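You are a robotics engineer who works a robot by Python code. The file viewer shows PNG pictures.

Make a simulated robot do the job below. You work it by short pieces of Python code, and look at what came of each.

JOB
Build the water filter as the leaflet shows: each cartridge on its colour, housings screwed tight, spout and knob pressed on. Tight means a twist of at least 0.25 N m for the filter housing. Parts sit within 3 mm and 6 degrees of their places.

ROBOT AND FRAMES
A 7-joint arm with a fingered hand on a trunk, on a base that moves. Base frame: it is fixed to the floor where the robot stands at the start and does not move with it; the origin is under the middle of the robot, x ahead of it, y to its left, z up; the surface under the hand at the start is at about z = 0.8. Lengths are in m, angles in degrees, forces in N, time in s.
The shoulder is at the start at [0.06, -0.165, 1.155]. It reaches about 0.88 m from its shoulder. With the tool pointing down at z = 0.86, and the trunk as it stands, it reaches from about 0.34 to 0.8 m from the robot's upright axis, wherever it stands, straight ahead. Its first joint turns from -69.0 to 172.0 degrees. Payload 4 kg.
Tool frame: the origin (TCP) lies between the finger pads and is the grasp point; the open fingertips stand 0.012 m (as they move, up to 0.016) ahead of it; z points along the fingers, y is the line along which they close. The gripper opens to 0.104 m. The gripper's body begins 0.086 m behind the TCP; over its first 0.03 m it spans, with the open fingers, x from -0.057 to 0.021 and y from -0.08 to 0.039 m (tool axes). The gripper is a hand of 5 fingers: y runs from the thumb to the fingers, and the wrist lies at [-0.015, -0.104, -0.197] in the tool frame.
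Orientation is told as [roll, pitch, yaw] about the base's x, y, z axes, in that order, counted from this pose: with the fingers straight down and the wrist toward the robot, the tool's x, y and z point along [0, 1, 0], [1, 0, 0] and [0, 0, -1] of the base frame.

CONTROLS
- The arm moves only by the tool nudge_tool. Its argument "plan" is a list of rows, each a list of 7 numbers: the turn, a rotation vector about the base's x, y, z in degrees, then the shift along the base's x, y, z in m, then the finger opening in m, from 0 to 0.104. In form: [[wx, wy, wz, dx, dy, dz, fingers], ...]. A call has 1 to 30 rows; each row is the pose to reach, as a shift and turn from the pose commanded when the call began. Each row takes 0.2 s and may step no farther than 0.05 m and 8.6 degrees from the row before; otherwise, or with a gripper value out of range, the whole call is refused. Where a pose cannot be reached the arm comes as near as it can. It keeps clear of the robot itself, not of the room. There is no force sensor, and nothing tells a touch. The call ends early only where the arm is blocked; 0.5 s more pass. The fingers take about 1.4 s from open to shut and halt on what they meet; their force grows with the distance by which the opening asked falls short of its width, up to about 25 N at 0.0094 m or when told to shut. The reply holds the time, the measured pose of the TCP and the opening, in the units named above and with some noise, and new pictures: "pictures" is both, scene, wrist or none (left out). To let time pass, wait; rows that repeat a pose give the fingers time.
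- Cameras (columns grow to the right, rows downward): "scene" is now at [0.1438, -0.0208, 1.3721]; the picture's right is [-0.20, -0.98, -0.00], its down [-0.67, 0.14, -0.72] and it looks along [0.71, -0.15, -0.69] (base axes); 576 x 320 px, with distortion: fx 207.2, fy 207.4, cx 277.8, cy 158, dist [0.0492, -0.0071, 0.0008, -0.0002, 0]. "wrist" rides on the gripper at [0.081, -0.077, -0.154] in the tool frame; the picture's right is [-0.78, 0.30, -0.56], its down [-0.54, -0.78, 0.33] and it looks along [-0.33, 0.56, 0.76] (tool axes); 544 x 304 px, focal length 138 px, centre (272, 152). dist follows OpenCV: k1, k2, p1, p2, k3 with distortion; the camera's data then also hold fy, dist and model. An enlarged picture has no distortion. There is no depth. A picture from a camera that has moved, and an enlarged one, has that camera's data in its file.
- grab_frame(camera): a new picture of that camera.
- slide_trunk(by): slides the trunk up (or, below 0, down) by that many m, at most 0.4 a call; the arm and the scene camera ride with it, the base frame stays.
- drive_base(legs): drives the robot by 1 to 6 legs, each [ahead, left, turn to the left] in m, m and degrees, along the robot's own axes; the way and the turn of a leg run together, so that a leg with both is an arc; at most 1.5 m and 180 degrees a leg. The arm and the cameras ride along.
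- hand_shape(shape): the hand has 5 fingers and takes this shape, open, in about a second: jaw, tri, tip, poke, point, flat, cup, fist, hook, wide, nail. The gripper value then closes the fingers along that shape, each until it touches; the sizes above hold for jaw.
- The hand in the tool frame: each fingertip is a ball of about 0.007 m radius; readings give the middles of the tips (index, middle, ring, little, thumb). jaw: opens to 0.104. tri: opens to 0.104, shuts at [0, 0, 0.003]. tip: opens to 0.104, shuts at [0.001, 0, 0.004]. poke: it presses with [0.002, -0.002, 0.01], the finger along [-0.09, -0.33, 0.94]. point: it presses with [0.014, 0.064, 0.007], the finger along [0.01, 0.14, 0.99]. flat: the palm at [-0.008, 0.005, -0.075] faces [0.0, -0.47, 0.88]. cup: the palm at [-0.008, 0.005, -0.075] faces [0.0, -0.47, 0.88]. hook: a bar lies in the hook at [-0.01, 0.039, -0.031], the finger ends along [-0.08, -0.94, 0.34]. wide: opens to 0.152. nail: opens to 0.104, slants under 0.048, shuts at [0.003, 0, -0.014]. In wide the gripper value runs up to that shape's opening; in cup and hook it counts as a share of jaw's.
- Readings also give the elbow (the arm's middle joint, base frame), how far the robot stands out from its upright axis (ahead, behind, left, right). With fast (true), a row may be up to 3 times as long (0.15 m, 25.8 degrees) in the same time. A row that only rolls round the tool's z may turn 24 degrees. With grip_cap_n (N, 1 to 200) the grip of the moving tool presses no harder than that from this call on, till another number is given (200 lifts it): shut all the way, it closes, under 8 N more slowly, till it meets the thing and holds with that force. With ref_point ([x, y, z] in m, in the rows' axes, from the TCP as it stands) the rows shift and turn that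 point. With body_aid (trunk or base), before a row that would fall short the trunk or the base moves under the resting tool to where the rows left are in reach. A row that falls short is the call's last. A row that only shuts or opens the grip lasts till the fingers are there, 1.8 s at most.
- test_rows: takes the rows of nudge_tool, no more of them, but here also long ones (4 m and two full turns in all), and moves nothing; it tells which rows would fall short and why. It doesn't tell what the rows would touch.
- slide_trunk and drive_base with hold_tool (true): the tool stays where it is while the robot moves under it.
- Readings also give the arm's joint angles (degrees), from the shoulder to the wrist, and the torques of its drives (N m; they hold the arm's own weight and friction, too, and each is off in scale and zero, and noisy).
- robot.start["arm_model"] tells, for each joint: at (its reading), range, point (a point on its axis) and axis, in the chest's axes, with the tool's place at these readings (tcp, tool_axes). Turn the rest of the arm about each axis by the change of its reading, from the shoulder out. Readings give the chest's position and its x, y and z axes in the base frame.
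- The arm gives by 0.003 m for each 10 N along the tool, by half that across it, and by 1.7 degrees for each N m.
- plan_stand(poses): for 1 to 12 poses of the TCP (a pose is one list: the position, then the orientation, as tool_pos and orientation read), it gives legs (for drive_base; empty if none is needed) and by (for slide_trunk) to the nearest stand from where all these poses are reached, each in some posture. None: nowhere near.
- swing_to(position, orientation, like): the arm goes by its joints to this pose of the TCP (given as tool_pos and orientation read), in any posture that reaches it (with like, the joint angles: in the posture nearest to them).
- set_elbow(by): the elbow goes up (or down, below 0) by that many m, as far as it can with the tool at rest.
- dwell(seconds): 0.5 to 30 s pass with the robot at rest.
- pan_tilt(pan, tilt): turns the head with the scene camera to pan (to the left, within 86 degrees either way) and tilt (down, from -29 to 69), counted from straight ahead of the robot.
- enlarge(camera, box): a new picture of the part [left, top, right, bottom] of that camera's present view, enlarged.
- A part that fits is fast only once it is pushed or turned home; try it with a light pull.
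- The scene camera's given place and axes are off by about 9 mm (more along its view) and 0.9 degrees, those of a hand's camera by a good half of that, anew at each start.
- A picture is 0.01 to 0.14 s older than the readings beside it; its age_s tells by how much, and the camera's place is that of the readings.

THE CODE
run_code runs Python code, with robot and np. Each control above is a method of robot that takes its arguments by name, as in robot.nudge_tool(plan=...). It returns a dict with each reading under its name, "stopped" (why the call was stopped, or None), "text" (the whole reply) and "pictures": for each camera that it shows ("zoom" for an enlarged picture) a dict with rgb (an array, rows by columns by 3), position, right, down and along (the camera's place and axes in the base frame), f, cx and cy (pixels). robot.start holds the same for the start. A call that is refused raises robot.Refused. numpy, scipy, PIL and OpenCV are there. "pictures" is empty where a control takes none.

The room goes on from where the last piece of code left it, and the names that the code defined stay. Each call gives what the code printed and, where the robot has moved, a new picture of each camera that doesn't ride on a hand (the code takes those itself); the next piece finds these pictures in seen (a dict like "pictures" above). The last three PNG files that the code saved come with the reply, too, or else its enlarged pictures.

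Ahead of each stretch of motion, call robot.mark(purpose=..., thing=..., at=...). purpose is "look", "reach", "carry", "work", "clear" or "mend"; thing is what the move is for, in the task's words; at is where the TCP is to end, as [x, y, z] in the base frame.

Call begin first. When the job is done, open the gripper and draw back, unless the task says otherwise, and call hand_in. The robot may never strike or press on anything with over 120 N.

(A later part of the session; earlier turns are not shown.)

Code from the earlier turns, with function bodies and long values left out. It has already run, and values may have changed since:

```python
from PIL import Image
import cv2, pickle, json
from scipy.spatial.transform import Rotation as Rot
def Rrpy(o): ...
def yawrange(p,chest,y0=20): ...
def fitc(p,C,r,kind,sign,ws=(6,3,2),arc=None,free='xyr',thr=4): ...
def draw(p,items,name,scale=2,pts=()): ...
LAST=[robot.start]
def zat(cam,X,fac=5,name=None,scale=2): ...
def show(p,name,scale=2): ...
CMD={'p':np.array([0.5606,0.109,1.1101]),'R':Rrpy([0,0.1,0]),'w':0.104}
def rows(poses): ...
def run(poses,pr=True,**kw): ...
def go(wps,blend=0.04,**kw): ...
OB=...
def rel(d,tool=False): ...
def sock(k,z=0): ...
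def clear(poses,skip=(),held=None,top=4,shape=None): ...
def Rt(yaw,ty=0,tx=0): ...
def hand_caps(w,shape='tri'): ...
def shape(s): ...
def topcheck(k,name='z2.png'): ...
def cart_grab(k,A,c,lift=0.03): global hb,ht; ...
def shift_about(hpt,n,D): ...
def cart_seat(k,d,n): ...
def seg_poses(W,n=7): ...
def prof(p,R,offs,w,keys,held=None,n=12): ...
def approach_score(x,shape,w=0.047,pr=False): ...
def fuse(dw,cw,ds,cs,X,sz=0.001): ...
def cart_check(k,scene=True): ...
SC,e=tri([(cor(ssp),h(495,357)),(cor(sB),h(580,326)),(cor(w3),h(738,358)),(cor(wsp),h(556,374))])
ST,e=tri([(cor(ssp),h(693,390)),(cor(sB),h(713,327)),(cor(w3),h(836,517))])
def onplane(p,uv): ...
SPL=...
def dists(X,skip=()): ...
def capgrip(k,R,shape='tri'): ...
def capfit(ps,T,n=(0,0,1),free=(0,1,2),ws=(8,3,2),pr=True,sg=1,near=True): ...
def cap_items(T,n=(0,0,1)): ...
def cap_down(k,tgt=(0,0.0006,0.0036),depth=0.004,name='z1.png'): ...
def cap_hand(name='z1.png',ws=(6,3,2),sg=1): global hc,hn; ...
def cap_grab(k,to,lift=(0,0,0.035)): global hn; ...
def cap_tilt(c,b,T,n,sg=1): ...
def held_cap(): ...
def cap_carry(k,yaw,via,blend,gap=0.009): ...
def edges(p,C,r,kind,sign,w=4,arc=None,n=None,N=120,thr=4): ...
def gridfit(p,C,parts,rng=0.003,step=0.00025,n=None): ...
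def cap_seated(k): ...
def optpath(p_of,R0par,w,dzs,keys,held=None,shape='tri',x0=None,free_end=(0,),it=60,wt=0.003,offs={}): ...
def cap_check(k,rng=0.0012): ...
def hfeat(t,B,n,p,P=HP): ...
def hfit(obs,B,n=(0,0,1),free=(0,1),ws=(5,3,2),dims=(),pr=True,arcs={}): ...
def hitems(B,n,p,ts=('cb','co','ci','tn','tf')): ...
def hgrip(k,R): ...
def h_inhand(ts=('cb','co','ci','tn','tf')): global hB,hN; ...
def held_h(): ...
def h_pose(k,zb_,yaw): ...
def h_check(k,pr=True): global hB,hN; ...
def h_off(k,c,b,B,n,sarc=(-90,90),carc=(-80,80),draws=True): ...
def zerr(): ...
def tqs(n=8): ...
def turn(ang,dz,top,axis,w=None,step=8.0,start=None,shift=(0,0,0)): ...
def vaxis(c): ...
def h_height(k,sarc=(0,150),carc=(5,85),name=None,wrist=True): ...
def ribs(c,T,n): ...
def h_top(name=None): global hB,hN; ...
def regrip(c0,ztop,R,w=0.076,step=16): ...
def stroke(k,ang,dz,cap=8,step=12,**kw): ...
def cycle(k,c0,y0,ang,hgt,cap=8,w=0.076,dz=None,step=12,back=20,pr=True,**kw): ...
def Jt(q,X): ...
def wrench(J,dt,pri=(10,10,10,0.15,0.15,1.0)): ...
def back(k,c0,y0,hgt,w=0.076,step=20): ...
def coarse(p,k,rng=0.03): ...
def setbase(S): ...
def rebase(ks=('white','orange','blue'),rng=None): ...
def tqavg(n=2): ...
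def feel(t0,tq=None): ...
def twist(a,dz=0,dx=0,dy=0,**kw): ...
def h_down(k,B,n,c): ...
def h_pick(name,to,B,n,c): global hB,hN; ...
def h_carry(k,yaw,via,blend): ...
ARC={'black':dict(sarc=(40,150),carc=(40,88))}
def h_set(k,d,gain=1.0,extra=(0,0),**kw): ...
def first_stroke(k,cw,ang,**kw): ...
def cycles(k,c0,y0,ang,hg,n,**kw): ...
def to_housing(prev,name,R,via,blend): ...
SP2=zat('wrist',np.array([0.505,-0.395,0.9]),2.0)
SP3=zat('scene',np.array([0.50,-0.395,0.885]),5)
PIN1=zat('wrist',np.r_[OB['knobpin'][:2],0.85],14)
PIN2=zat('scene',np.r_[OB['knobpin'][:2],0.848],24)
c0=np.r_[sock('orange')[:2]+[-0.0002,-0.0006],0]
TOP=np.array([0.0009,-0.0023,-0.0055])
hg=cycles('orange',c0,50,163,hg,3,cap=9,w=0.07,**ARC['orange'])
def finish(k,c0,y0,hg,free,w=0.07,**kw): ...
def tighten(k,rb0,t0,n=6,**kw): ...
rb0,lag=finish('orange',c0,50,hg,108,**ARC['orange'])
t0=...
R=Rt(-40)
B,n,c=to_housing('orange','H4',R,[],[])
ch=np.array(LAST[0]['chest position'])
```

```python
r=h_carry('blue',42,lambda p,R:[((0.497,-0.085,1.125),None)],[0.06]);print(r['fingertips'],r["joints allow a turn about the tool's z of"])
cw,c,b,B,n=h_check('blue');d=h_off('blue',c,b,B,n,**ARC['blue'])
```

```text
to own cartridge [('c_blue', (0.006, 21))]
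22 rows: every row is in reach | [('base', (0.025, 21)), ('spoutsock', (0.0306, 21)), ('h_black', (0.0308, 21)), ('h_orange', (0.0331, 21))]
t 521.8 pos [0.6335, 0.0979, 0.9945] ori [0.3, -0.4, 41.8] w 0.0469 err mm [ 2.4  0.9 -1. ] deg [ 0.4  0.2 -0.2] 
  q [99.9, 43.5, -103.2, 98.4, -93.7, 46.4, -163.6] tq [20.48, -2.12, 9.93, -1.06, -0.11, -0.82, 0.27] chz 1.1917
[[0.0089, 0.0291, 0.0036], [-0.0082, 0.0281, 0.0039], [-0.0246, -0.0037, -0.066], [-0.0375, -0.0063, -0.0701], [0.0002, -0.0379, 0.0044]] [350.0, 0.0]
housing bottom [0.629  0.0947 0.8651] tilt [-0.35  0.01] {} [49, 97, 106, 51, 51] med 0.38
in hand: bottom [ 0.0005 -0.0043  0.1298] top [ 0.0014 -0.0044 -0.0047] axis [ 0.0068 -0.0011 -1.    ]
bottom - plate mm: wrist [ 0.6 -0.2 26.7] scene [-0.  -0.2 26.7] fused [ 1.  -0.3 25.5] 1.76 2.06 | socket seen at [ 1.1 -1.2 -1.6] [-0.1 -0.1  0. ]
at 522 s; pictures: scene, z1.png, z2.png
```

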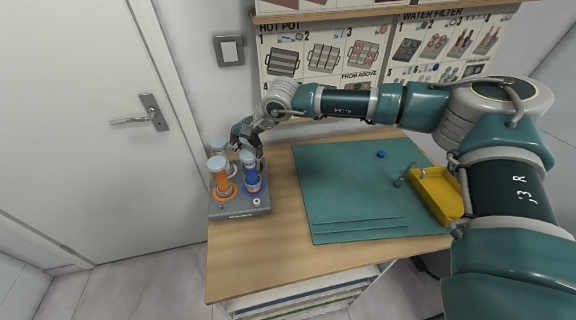

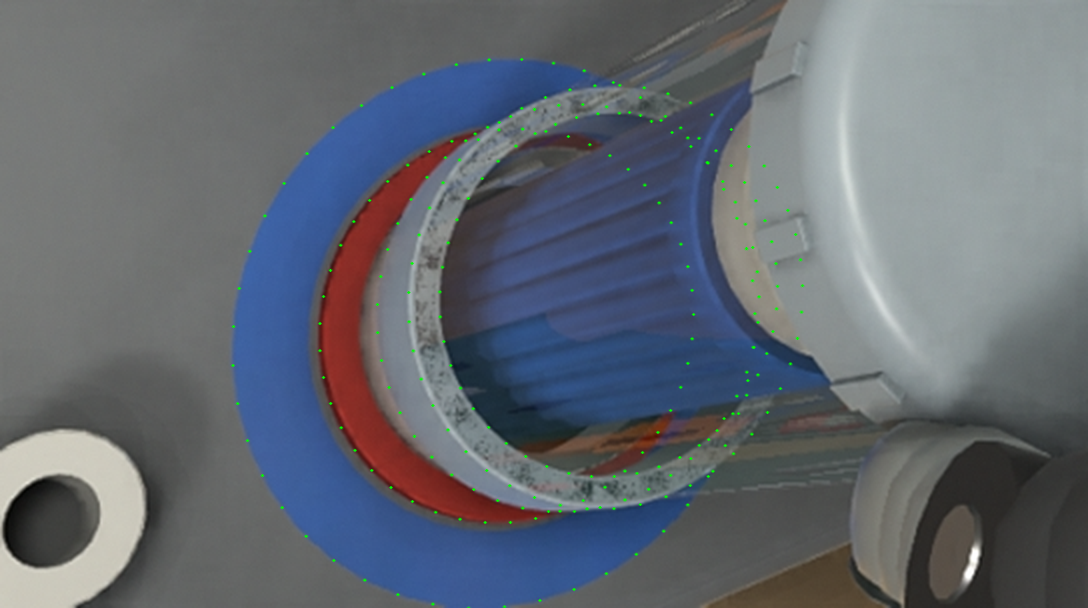

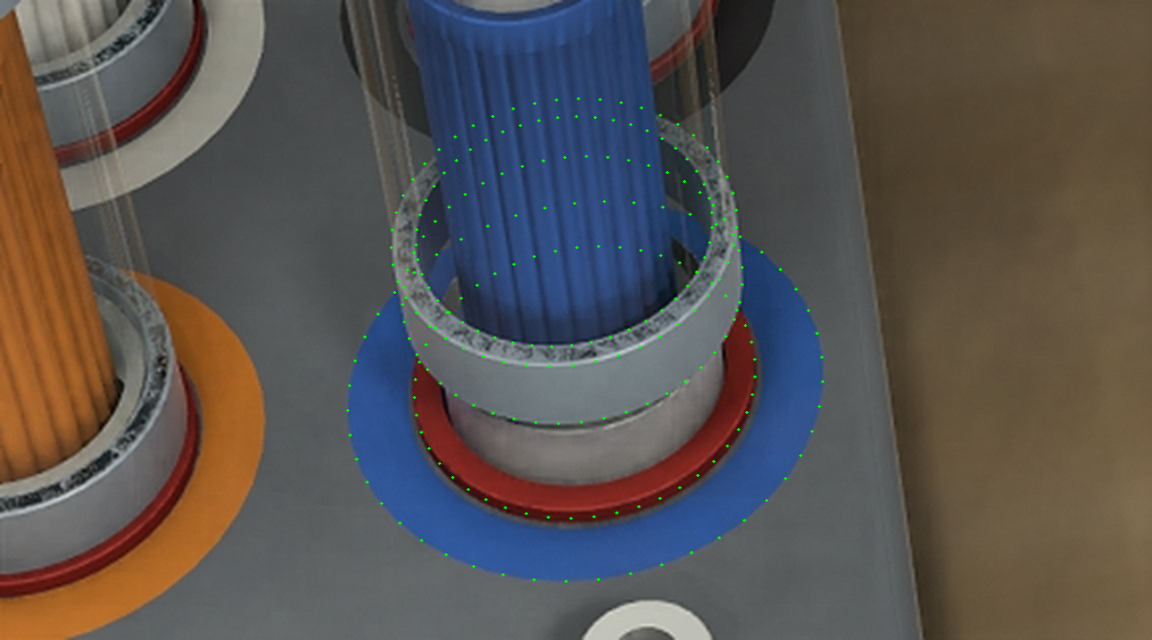

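```python
SK1=zat('wrist',np.r_[OB['spoutsock'][:2],0.852],12);SK2=zat('scene',np.r_[OB['spoutsock'][:2],0.848],20)
r=go([(rel([-d[0]-0.0004,-d[1],0.0205-d[2]]),None,None,0.003)])
cw,c,b,B,n=h_check('blue');d=h_off('blue',c,b,B,n,**ARC['blue'])
if np.hypot(d[0],d[1])<0.0012: cw,d=h_set('blue',d,gain=0.7,extra=(-0.0002,0),**ARC['blue'])
```

```text
t 522.7 pos [0.631, 0.1009, 0.9908] ori [0.2, -0.4, 41.8] w 0.0469 err mm [1.2 3.6 0.3] deg [ 0.3  0.2 -0.2] 
  q [99.5, 43.4, -103.4, 98.7, -94.5, 46.0, -163.0] tq [20.31, -1.94, 10.4, -0.65, -0.12, -0.87, 0.25] chz 1.1916
housing bottom [0.6273 0.0978 0.862 ] tilt [-0.21  0.18] {} [71, 96, 106, 52, 51] med 0.33
in hand: bottom [ 0.0001 -0.0043  0.1301] top [ 0.0013 -0.004  -0.0044] axis [ 0.0086  0.0025 -1.    ]
bottom - plate mm: wrist [-0.6  0.5 21.7] scene [-1.1  0.6 21.7] fused [-0.3  0.5 20.8] 1.97 2.11 | socket seen at [0.5 1.2 0.2] [ 0.1 -0.1  0. ]
t 523.6 pos [0.6302, 0.0999, 0.9849] ori [0.2, -0.4, 41.8] w 0.0472 err mm [0.4 2.9 0.7] deg [ 0.3  0.2 -0.2] 
  q [98.9, 43.6, -103.7, 98.9, -95.3, 45.4, -162.7] tq [20.35, -2.27, 10.2, -0.49, -0.12, -0.86, 0.31] chz 1.1916
t 524.1 pos [0.6321, 0.0981, 0.9836] ori [0.2, -0.3, 41.7] w 0.0472 err mm [2.3 1.1 2.9] deg [ 0.3  0.2 -0.3] 
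  q [98.6, 43.5, -103.7, 98.7, -95.4, 45.2, -162.8] tq [17.33, -3.58, 7.85, 0.33, 0.21, -0.52, 0.25] chz 1.1918
housing bottom [0.6281 0.0963 0.8548] tilt [-0.11  0.05] {} [68, 98, 106, 55, 52] med 0.29
in hand: bottom [ 0.0007 -0.0044  0.1297] top [ 0.0012 -0.0036 -0.0048] axis [ 0.0041  0.0059 -1.    ]
bottom - plate mm: wrist [-0.3  0.1 14.3] scene [-0.7  0.1 14.3] fused [-0.   0.  13.4] 1.84 2.02 | socket seen at [1.  0.2 0.4] [ 0.1 -0.1  0. ]
at 524 s; pictures: scene, z1.png, z2.png
```

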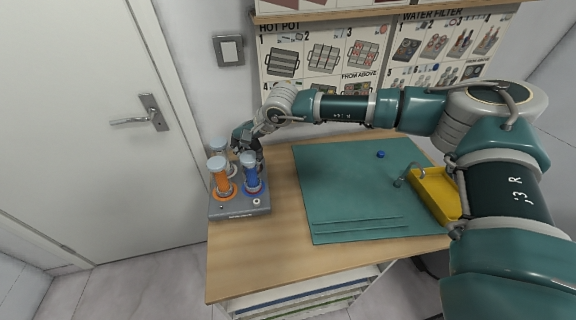

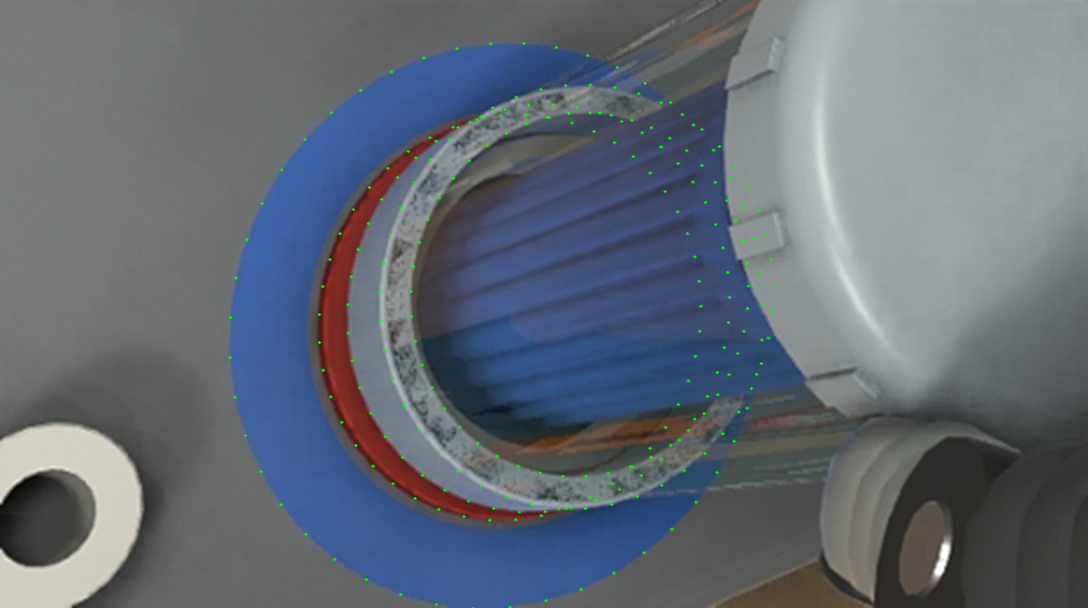

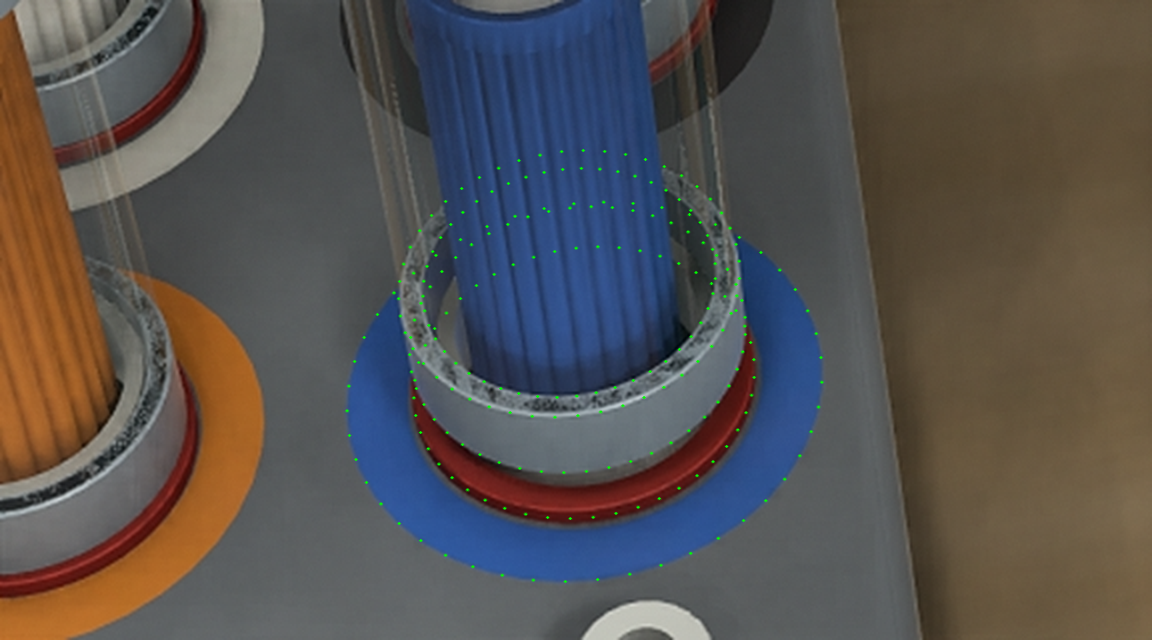

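```python
c0,H=first_stroke('blue',cw,165,**ARC['blue']);print(LAST[0]['elbow'])
```

```text
axis commanded - socket [-1.3 -0.7]
15 rows: every row is in reach | [('h_black', (0.0221, 2)), ('h_orange', (0.0301, 11)), ('c_black', (0.0366, 2)), ('c_orange', (0.0473, 0))]
t 527.5 pos [0.6262, 0.0951, 0.9828] ori [0.9, -0.3, -123.2] w 0.0474 err mm [3.  2.1 3.2] deg [-0.1 -0.6 -0.2] 
  q [100.3, 5.7, -114.3, 57.3, -75.8, 113.2, -10.3] tq [20.01, -1.04, 5.21, -1.58, 0.54, 1.12, 0.18] chz 1.1945
top [ 0.0015 -0.0042 -0.0036] ribs 13.2 12.2 height [np.float64(11.9), array([-0.1, -0.1]), np.float64(12.0)]
[0.4366, -0.0201, 1.2464]
at 528 s; pictures: scene, z1.png, z2.png
```

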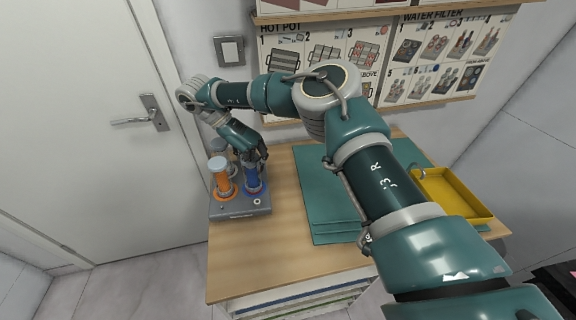

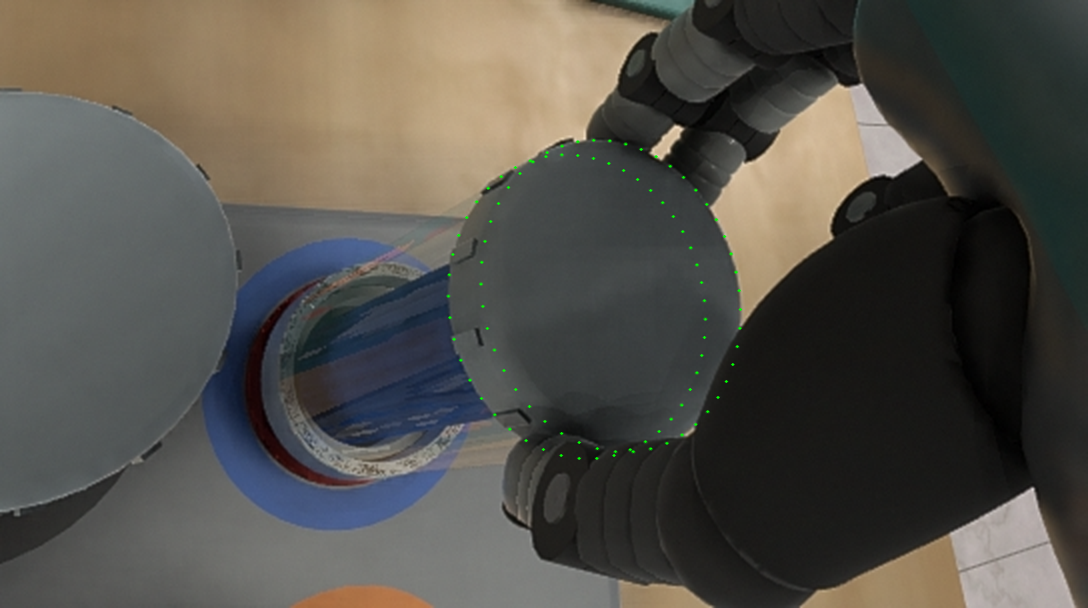

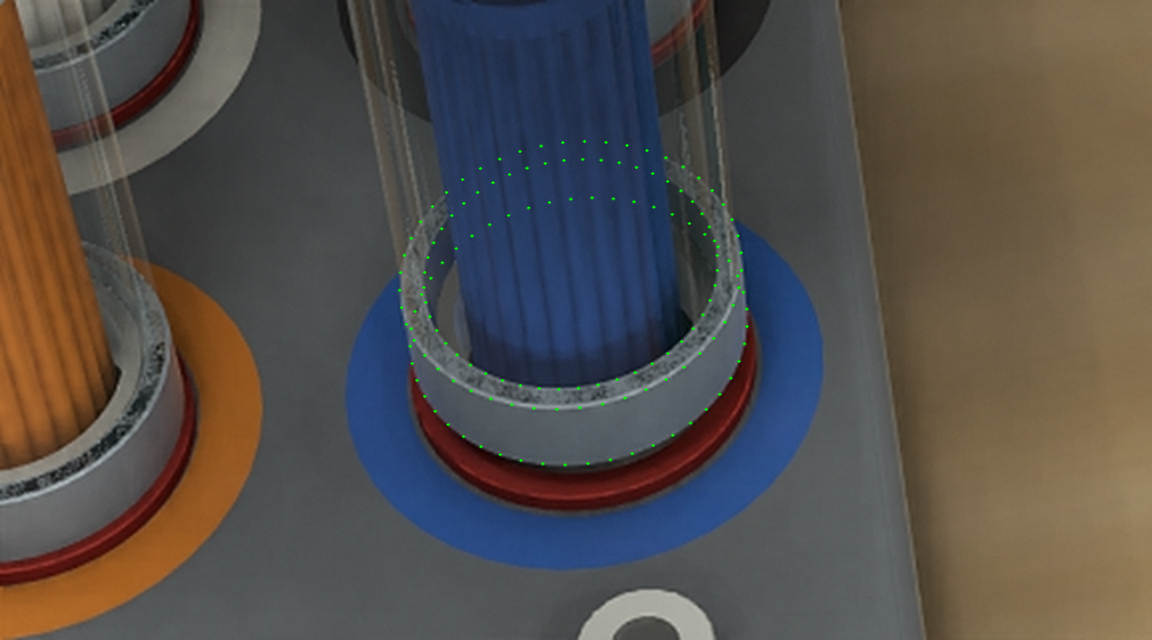

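```python
c0=np.r_[sock('blue')[:2]+[-0.0006,-0.0006],0]
print(clear([(sock('blue',0.9785)-Rt(y)@TOP,Rt(y),0.07) for y in range(44,-160,-10)],skip=('c_blue',)))
hg=cycles('blue',c0,44,200,0.0119,4,cap=9,w=0.07,step=13,**ARC['blue']);print(LAST[0]['elbow'])
```

```text
[('h_black', (0.01, 4)), ('h_orange', (0.0151, 14)), ('c_black', (0.0238, 4)), ('c_orange', (0.0329, 14))]
t 536.3 err [2.3 0.3 0. ] [-0.1 -0.3 -0.3] q [98.9, 2.6, -119.4, 41.3, -56.0, 114.8, 10.7] tq [23.0, -3.11, 5.28, -2.88, 0.4, 0.78, 0.15] 
   tips [[0.009, 0.0296, 0.0039], [-0.0086, 0.0292, 0.0043]] [-0.0006, -0.0361, 0.0029] top [ 0.0001 -0.0031 -0.0039] ribs 28.2 0.47 height [10.2, [0.0, -0.1], 10.3]
   height now 10.16 slip 3.0
would fall short: row 8 (row 8: joint 3, 7 at its end (1 is at the shoulder); short by 0.001 m and 7.0 degrees; another posture of the arm reaches the last pose; with body_aid the robot looks for a place from which the rows are in reach)
Traceback (most recent call last):
  File "code188", line 3, in <module>
    hg=cycles('blue',c0,44,200,0.0119,4,cap=9,w=0.07,step=13,**ARC['blue']);print(LAST[0]['elbow'])
  File "code170", line 8, in cycles
    try: _,rb,r=cycle(k,c0,y0,ang,hg,back=bk,**kw);break
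                ~~~~~^^^^^^^^^^^^^^^^^^^^^^^^^^^^^
  File "code151", line 12, in cycle
    if 'short' in t: print(t);raise RuntimeError('not run')
                              ^^^^^^^^^^^^^^^^^^^^^^^^^^^^^
RuntimeError: not run
at 536 s; pictures: scene, z1.png, z2.png
```

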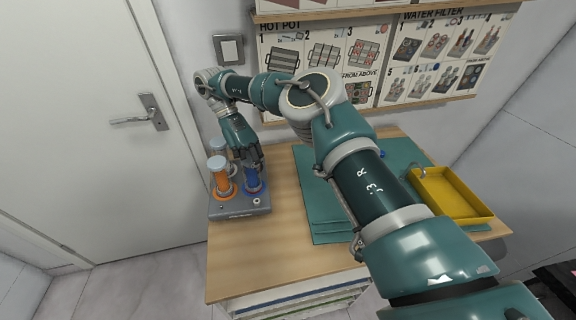

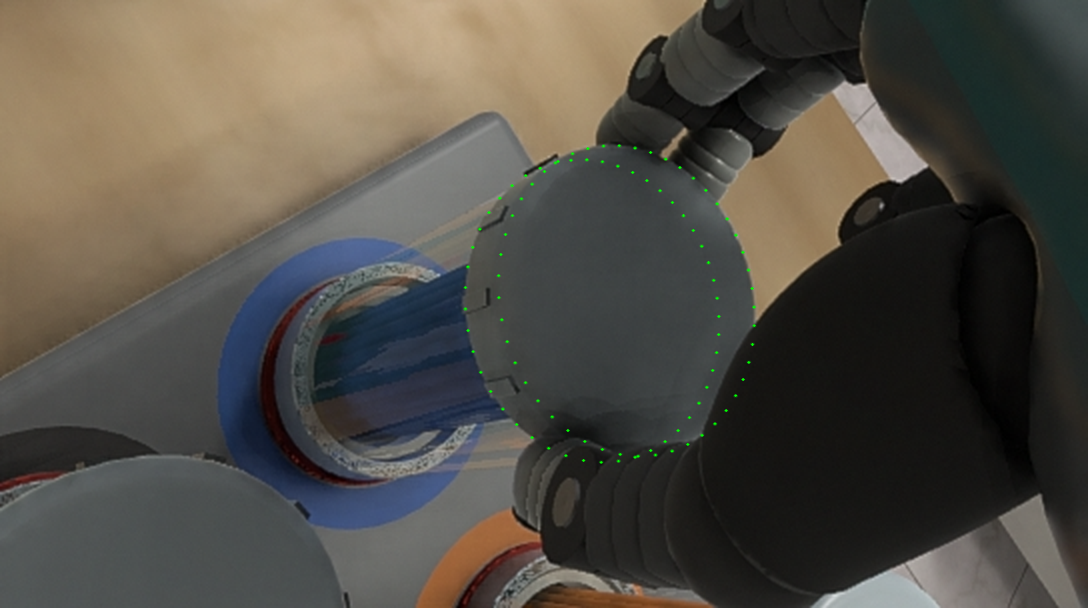

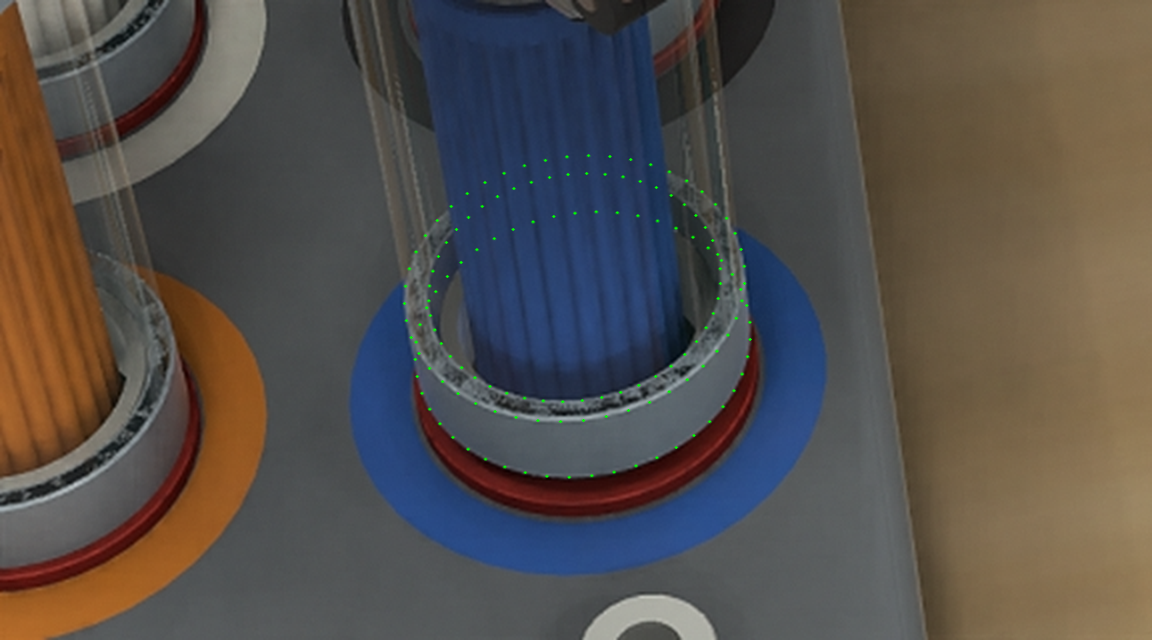

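```python
def rows(poses):
    out=[];last=np.zeros(3)
    for p,R,w in poses:
        v=np.degrees(Rot.from_matrix(R@CMD['R'].T).as_rotvec());a=np.linalg.norm(v)
        if a>90:
            v2=v/a*(a-360)
            if np.linalg.norm(v2-last)<np.linalg.norm(v-last): v=v2
        last=v;out.append([*map(float,v),*map(float,p-CMD['p']),float(w)])
    return out
hg=0.01016
ps=back('blue',c0,44,hg,w=0.07);print(np.array(rows(ps)).round(3)[:,:3].tolist());print(robot.test_rows(plan=rows(ps))['text'])
```

```text
[[0.0, 0.0, 0.0], [-0.049, -0.005, 9.091], [-0.099, 0.006, 27.273], [-0.148, 0.033, 45.455], [-0.193, 0.077, 63.636], [-0.23, 0.138, 81.818], [-0.258, 0.216, 100.0], [-0.271, 0.313, 118.182], [-0.266, 0.429, 136.363], [-0.237, 0.565, 154.545], [-0.175, 0.723, 172.726], [-0.072, 0.904, 190.907], [-0.0, 1.047, 199.997]]
every row is in reach
fingertips at the last pose, as now bent (base frame): [[0.645, 0.124, 0.975], [0.657, 0.112, 0.975], [0.644, 0.076, 1.044], [0.652, 0.067, 1.049], [0.605, 0.072, 0.977]]
at 536 s; pictures: scene
```

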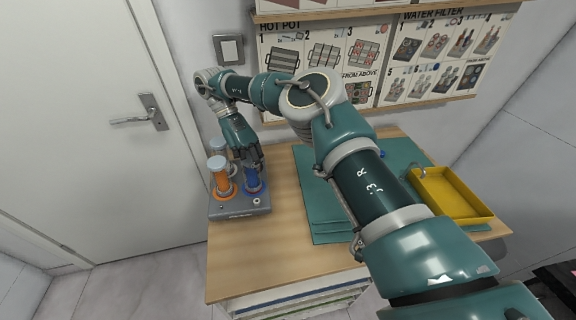

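```python
hg=cycles('blue',c0,44,200,hg,3,cap=9,w=0.07,step=13.4,**ARC['blue']);print(LAST[0]['elbow'])
```

```text
t 544.5 err [2.3 1.6 1.3] [-0.1  0.  -0.2] q [98.5, 2.5, -119.1, 41.1, -56.5, 114.9, 10.5] tq [23.26, -1.32, 5.58, -2.73, 0.34, 1.01, 0.3] 
   tips [[0.009, 0.0296, 0.0039], [-0.0086, 0.0292, 0.0043]] [-0.0006, -0.0361, 0.0029] top [ 0.0007 -0.0029 -0.0038] ribs 11.3 0.31 height [8.6, [0.1, -0.1], 8.7]
   height now 8.51 slip 3.2
t 553.2 err [2.2 1.  0. ] [-0.2 -0.2 -0.2] q [97.6, 2.7, -118.1, 41.1, -57.8, 114.7, 10.9] tq [23.62, -0.68, 5.14, -2.67, 0.21, 1.12, 0.25] 
   tips [[0.0096, 0.0305, 0.0047], [-0.0086, 0.0301, 0.0044]] [-0.0006, -0.0361, 0.0029] top [ 0.0003 -0.0025 -0.0037] ribs 23.6 0.41 height [6.6, [0.0, -0.1], 7.1]
   height now 6.77 slip 2.3
t 561.6 err [1.2 1.7 1.7] [-0.3  0.1 -0.4] q [97.8, 2.4, -118.4, 40.5, -57.3, 115.2, 10.6] tq [23.37, -0.58, 4.75, -2.16, 0.15, 0.91, 0.3] 
   tips [[0.0096, 0.0305, 0.0047], [-0.009, 0.0299, 0.0043]] [-0.0006, -0.0361, 0.0029] top [ 0.0006 -0.0024 -0.0039] ribs 8.0 0.32 height [5.0, [0.2, -0.0], 5.4]
   height now 5.08 slip 4.4
[0.436, -0.003, 1.2306]
at 562 s; pictures: scene, z1.png, z2.png
```

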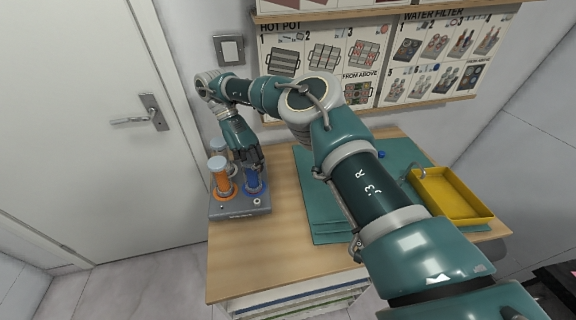

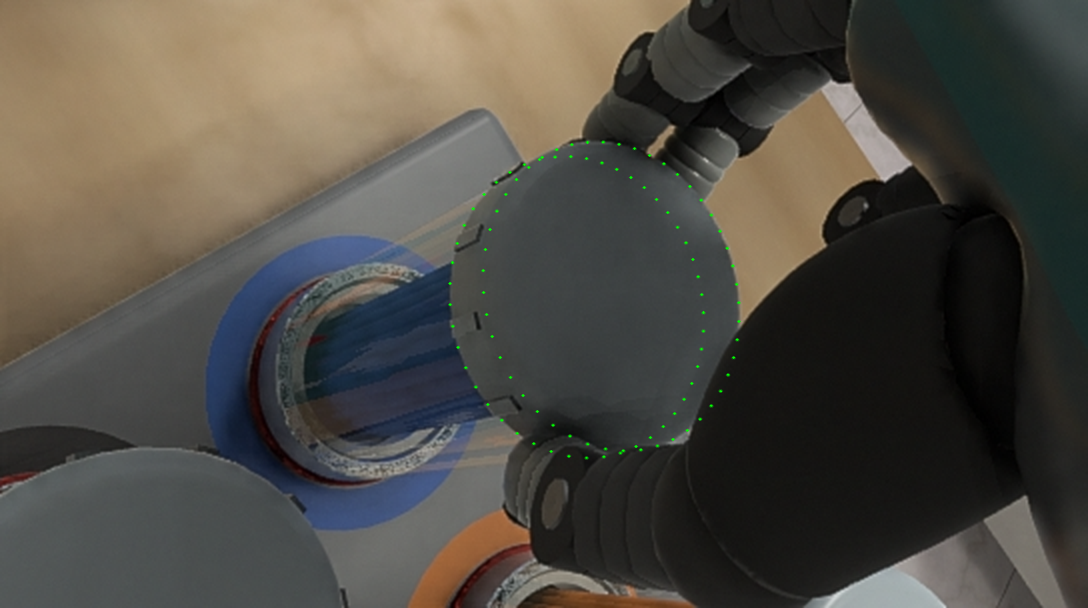

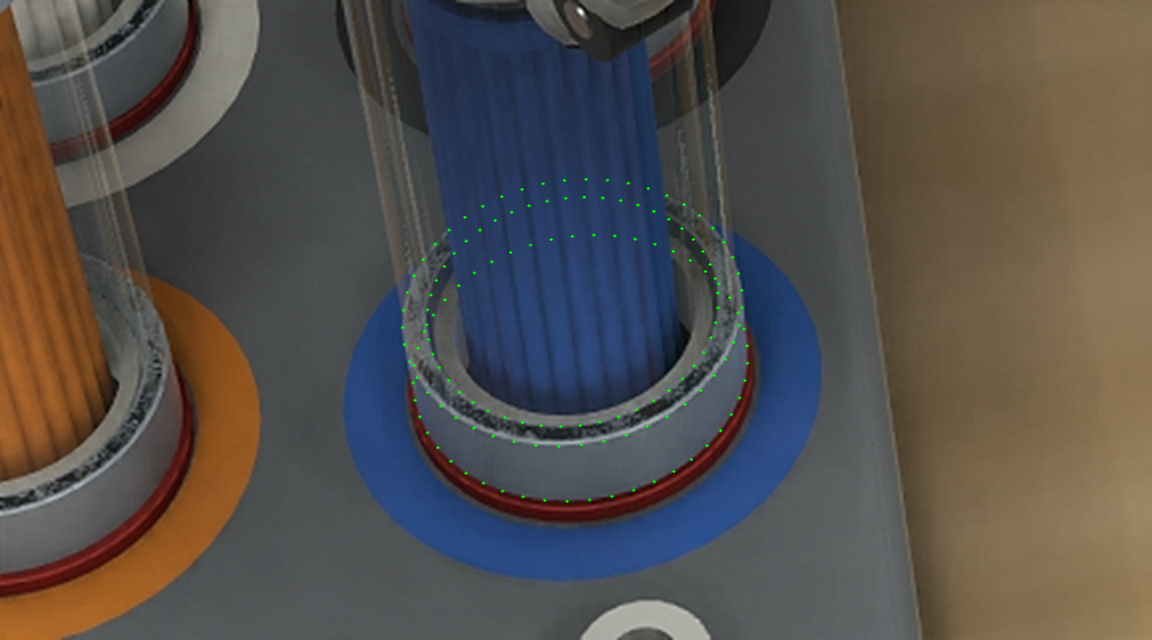

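```python
rb0,lag=finish('blue',c0,44,hg,116,**ARC['blue']);t0=np.array(LAST[0]['joint torques'])
if abs(lag)<4 and LAST[0]['fingertips'][4][0]>-0.002: t0=tighten('blue',rb0,t0,**ARC['blue'])
```

```text
t 569.9 pos [0.6275, 0.0964, 0.9722] ori [0.4, -0.2, -72.2] w 0.0462 err mm [ 0.7  3.4 -0.2] deg [ 0.2 -0.4 -0.2] 
  q [106.8, 13.6, -118.1, 84.7, -95.9, 96.2, -40.8] tq [20.46, 0.67, 4.83, -1.59, -0.04, 1.81, 0.16] chz 1.1952
[0.0008, -0.0344, 0.0034] [ 0.0015 -0.0019 -0.0053] 17.3 (np.float64(18.7), np.float64(0.31)) [np.float64(4.2), array([ 0.1, -0.1]), np.float64(4.4)]
  force tool [-1.3 -1.9  0.1] twist cw 0.07 +- 0.11 | yaw err -0.1 pos err [0.9 3.5 0.1] tips [[0.0101, 0.03, 0.0037], [-0.0086, 0.0304, 0.0044]] [0.0008, -0.0344, 0.0034] tq [19.93, -0.66, 5.31, -1.15, 0.4, 1.72, 0.14]
   step 12 top [ 0.0013 -0.0016 -0.0046] lag 1.0
  force tool [-2.4  0.1  0.1] twist cw 0.11 +- 0.11 | yaw err -0.2 pos err [3.8 2.4 1.2] tips [[0.009, 0.0298, 0.004], [-0.0081, 0.03, 0.0049]] [-0.0005, -0.0344, 0.0026] tq [20.14, 0.06, 4.86, -0.91, 0.79, 1.97, 0.12]
   step 12 top [ 0.0004 -0.002  -0.0048] lag 0.4
  force tool [-3.3  0.3  0.3] twist cw 0.37 +- 0.1 | yaw err 0.2 pos err [4.4 1.8 1.4] tips [[0.0096, 0.0292, 0.0031], [-0.0081, 0.03, 0.0049]] [-0.0029, -0.0349, 0.003] tq [20.42, -0.35, 4.47, -0.68, 1.04, 2.05, 0.32]
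   step 12 top [-0.0003 -0.0024 -0.0051] lag 6.3
  force tool [-3.9 -1.8  1.2] twist cw 0.73 +- 0.1 | yaw err 0.5 pos err [4.7 1.4 1.7] tips [[0.0096, 0.0292, 0.0031], [-0.0086, 0.0303, 0.003]] [-0.0038, -0.0351, 0.0029] tq [18.94, -1.27, 5.65, -1.09, 1.39, 1.67, 0.52]
   step 7 top [-0.0006 -0.0025 -0.0053] lag 7.3
[np.float64(3.9), array([-0.1, -0.1]), np.float64(4.2)]
at 574 s; pictures: scene, z1.png, z2.png
```

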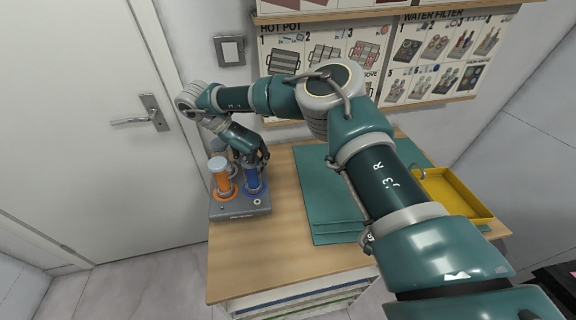

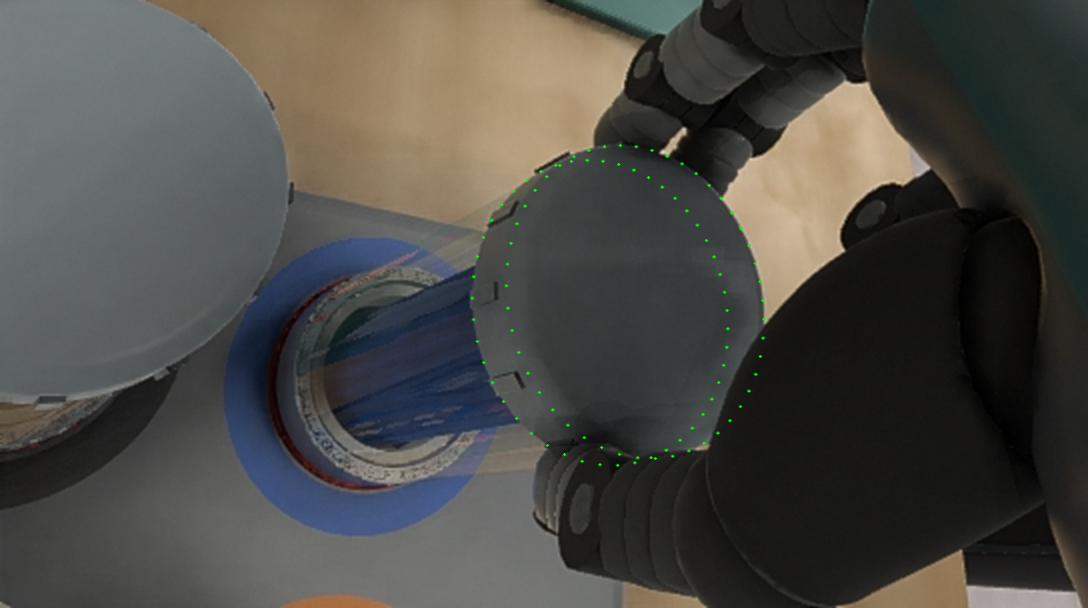

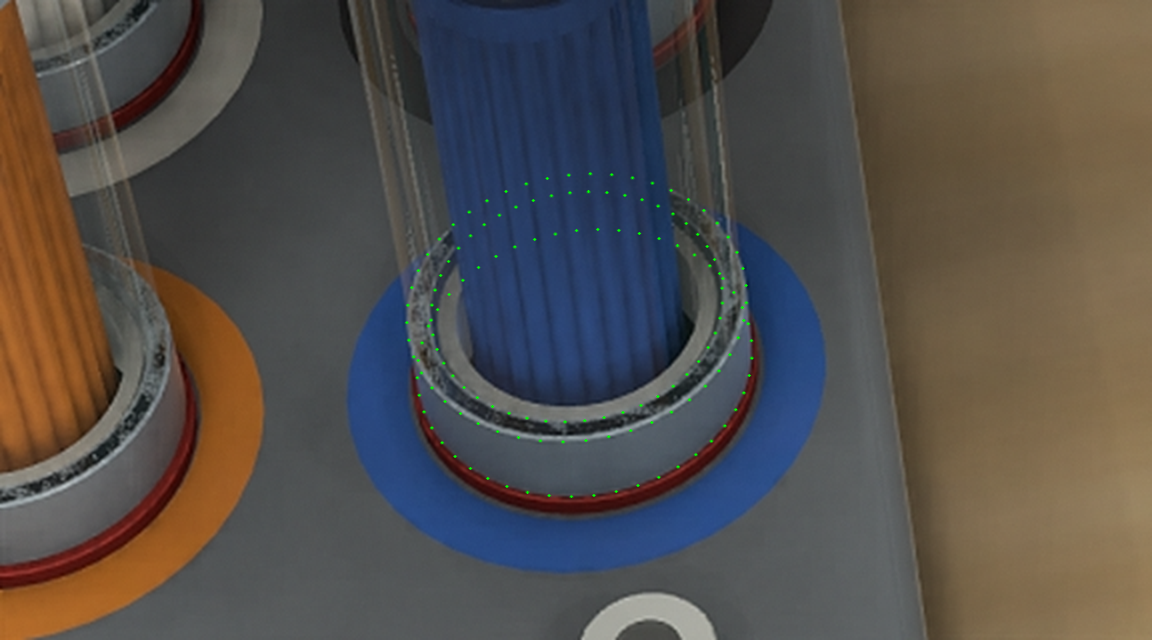

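```python
OB['h_blue']=[*sock('blue')[:2],0.0293,0.84,0.979]
def pair(a,b,name):
    A=Image.fromarray(a['rgb']);Bm=Image.fromarray(b['rgb']);im=Image.new('RGB',(A.width+Bm.width,max(A.height,Bm.height)));im.paste(A,(0,0));im.paste(Bm,(A.width,0));im.save(name)
pair(SK1,SK2,'z1.png');pair(PIN1,PIN2,'z2.png')
z=robot.enlarge(camera='scene',box=[412,44,476,80])['pictures']['zoom'];z2=robot.enlarge(camera='scene',box=[424,56,496,96])['pictures']['zoom'];show(z,'z3.png')
```

```text
at 574 s; pictures: z1.png, z2.png, z3.png
```

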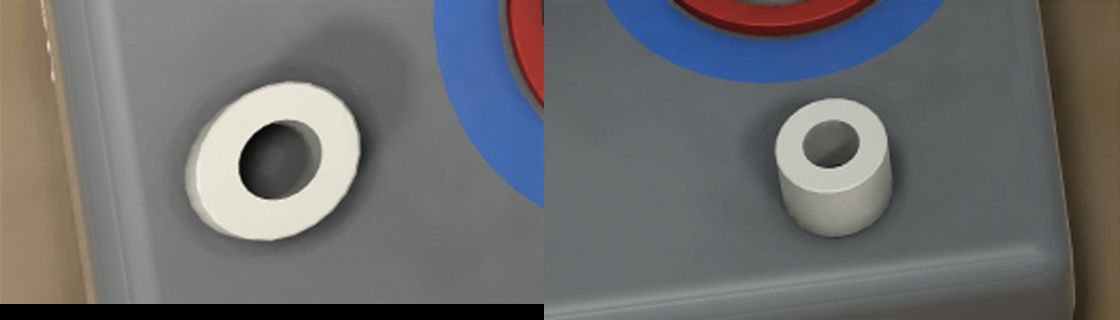

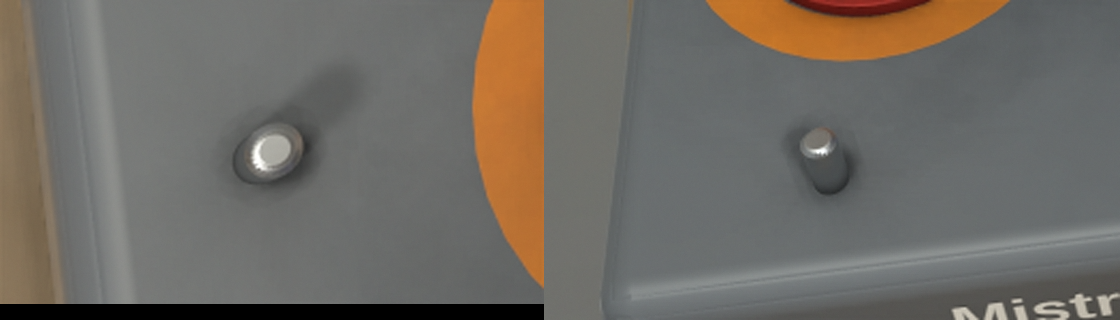

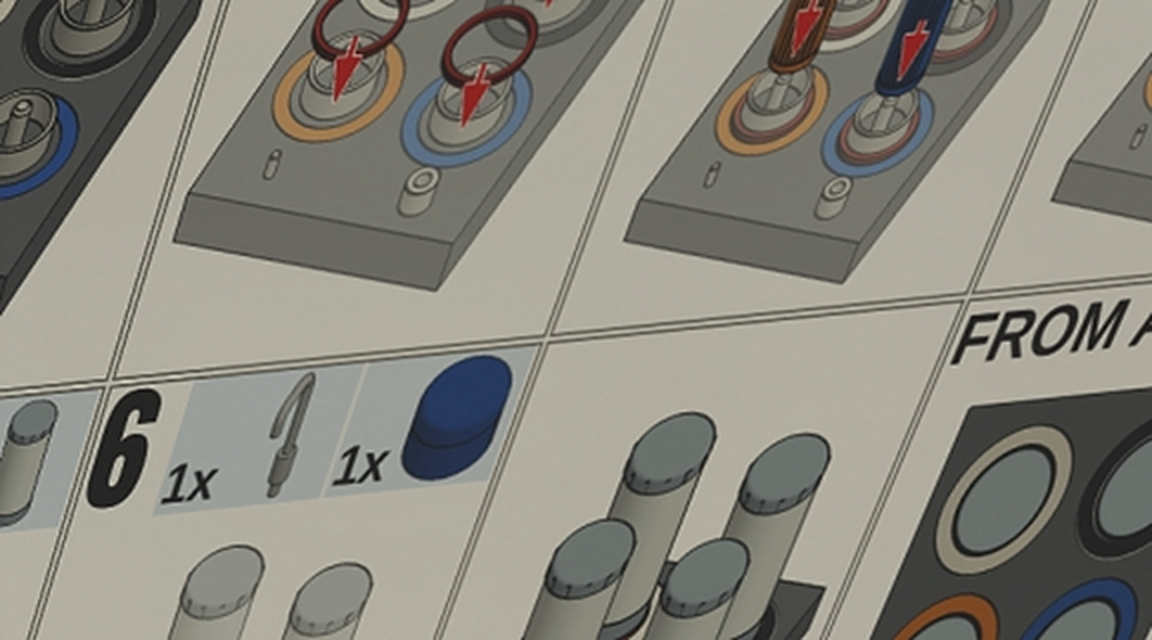

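```python
z=robot.enlarge(camera='scene',box=[430,54,510,99])['pictures']['zoom'];show(z,'z1.png');LZ=z
for p in (SK1,SK2):
    C=np.r_[OB['spoutsock'][:2],0.856]
    fo=fitc(p,C,0.0113,'lum',1,ws=(14,4,2),arc=(90,270),free='xy');fi=fitc(p,fo['C'],0.0057,'lum',-1,ws=(6,3,2),free='xyr');print(fo['C'],fo['rms'],fi['C'],fi['r'],fi['rms'])
    fo=fitc(p,fi['C'],0.0113,'lum',1,ws=(3,2),arc=(80,280),free='r');print('  outer r',fo['r'])
fb=fitc(SK2,np.r_[fi['C'][:2],0.8401],fo['r'],'any',1,ws=(6,3,2),arc=(-70,70),free='xy');print('foot',fb['C'])
draw(SK2,[(fi['C'],fi['r']),(fi['C'],fo['r']),(fb['C'],fo['r'])],'z2.png')
```

```text
[0.5593 0.0967 0.856 ] 0.5033351967231862 [0.56   0.0966 0.856 ] 0.005502888814570959 0.18100364467283866
  outer r 0.010787759461377892
[0.5584 0.0975 0.856 ] 0.43011566383286903 [0.5592 0.0976 0.856 ] 0.005546303219549103 0.19274110393942104
  outer r 0.010686716247113625
foot [0.5591 0.0976 0.8401]
at 574 s; pictures: z1.png, z2.png
```

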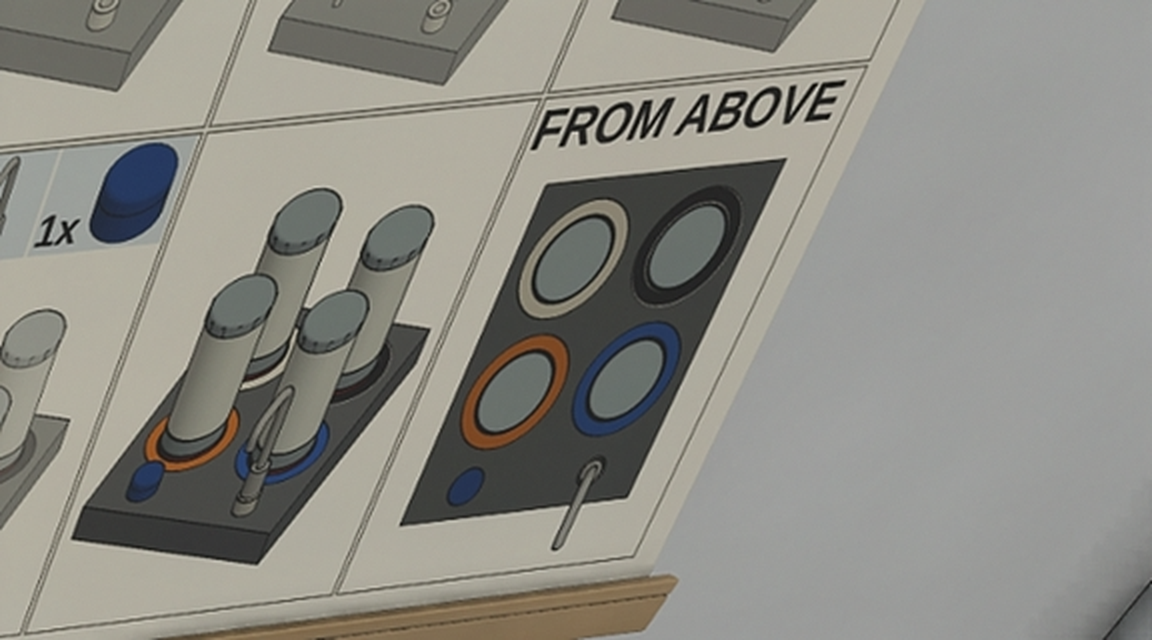

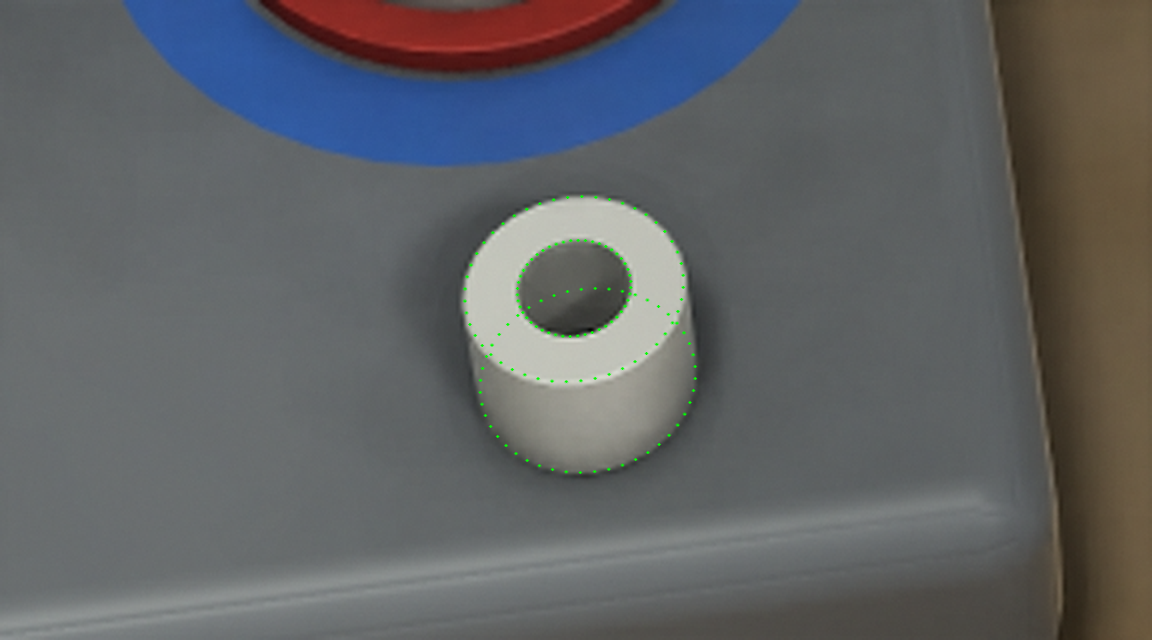

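```python
Hm=cv2.getPerspectiveTransform(np.float32([[547,183],[786,158],[628,497],[400,526]]),np.float32([[0,0],[0.2,0],[0.2,0.25],[0,0.25]]))
print(cv2.perspectiveTransform(np.float32([[[592,470],[556,546],[466,486],[626,379],[687,244]]]),Hm))
print(np.round(SPL,4).tolist(),SC,ST)
hd=np.radians(170.4);u=np.array([np.cos(hd),np.sin(hd),0])
P3=[np.r_[SC[:2],0]+u*s+[0,0,z] for s,z in SPL]
b=zat('scene',np.array([0.50,-0.395,0.885]),6);draw(SP3,[(SC,0.0095)],'z1.png',pts=P3[::max(1,len(P3)//25)]);draw(SP2,[(SC,0.0095)],'z2.png',pts=P3[::max(1,len(P3)//25)])
print([ (a.round(4).tolist(),b_.round(4).tolist(),rr) for a,b_,rr in hand_caps(0.01,'tri')][:16])
```

```text
[[[0.1544 0.224 ]
  [0.1533 0.2832]
  [0.0445 0.2242]
  [0.1474 0.1543]
  [0.1468 0.0559]]]
[[0.0, 0.855], [0.001, 0.89], [0.0038, 0.92], [0.0075, 0.934], [0.015, 0.9405], [0.029, 0.9445], [0.047, 0.945], [0.0565, 0.939], [0.058, 0.929], [0.0572, 0.921]] [ 0.5216 -0.3993  0.8554] [ 0.4652 -0.3897  0.9212]
[([0.009, 0.011, 0.004], [0.009, 0.012, -0.014], 0.0078), ([0.009, 0.012, -0.014], [0.009, 0.0255, -0.038], 0.0098), ([0.009, 0.0255, -0.038], [0.009, 0.021, -0.08], 0.0105), ([-0.009, 0.011, 0.004], [-0.009, 0.012, -0.014], 0.0078), ([-0.009, 0.012, -0.014], [-0.009, 0.0255, -0.038], 0.0098), ([-0.009, 0.0255, -0.038], [-0.009, 0.021, -0.08], 0.0105), ([-0.028, 0.021, -0.08], [-0.028, 0.022, -0.038], 0.011), ([-0.028, 0.022, -0.038], [-0.028, -0.002, -0.04], 0.0098), ([-0.028, -0.002, -0.04], [-0.028, -0.008, -0.058], 0.008), ([-0.046, 0.021, -0.088], [-0.046, 0.022, -0.046], 0.011), ([-0.046, 0.022, -0.046], [-0.046, -0.002, -0.048], 0.0098), ([-0.046, -0.002, -0.048], [-0.046, -0.008, -0.066], 0.008), ([0.0, -0.01, 0.003], [0.001, -0.017, -0.021], 0.0085), ([0.001, -0.017, -0.021], [0.001, -0.0234, -0.05],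 0.0115), ([0.0007, -0.0236, -0.0632], [0.0, -0.025, -0.09], 0.0165), ([0.006, 0.016, -0.09], [0.006, -0.015, -0.106], 0.0155)]
at 574 s; pictures: z1.png, z2.png
```

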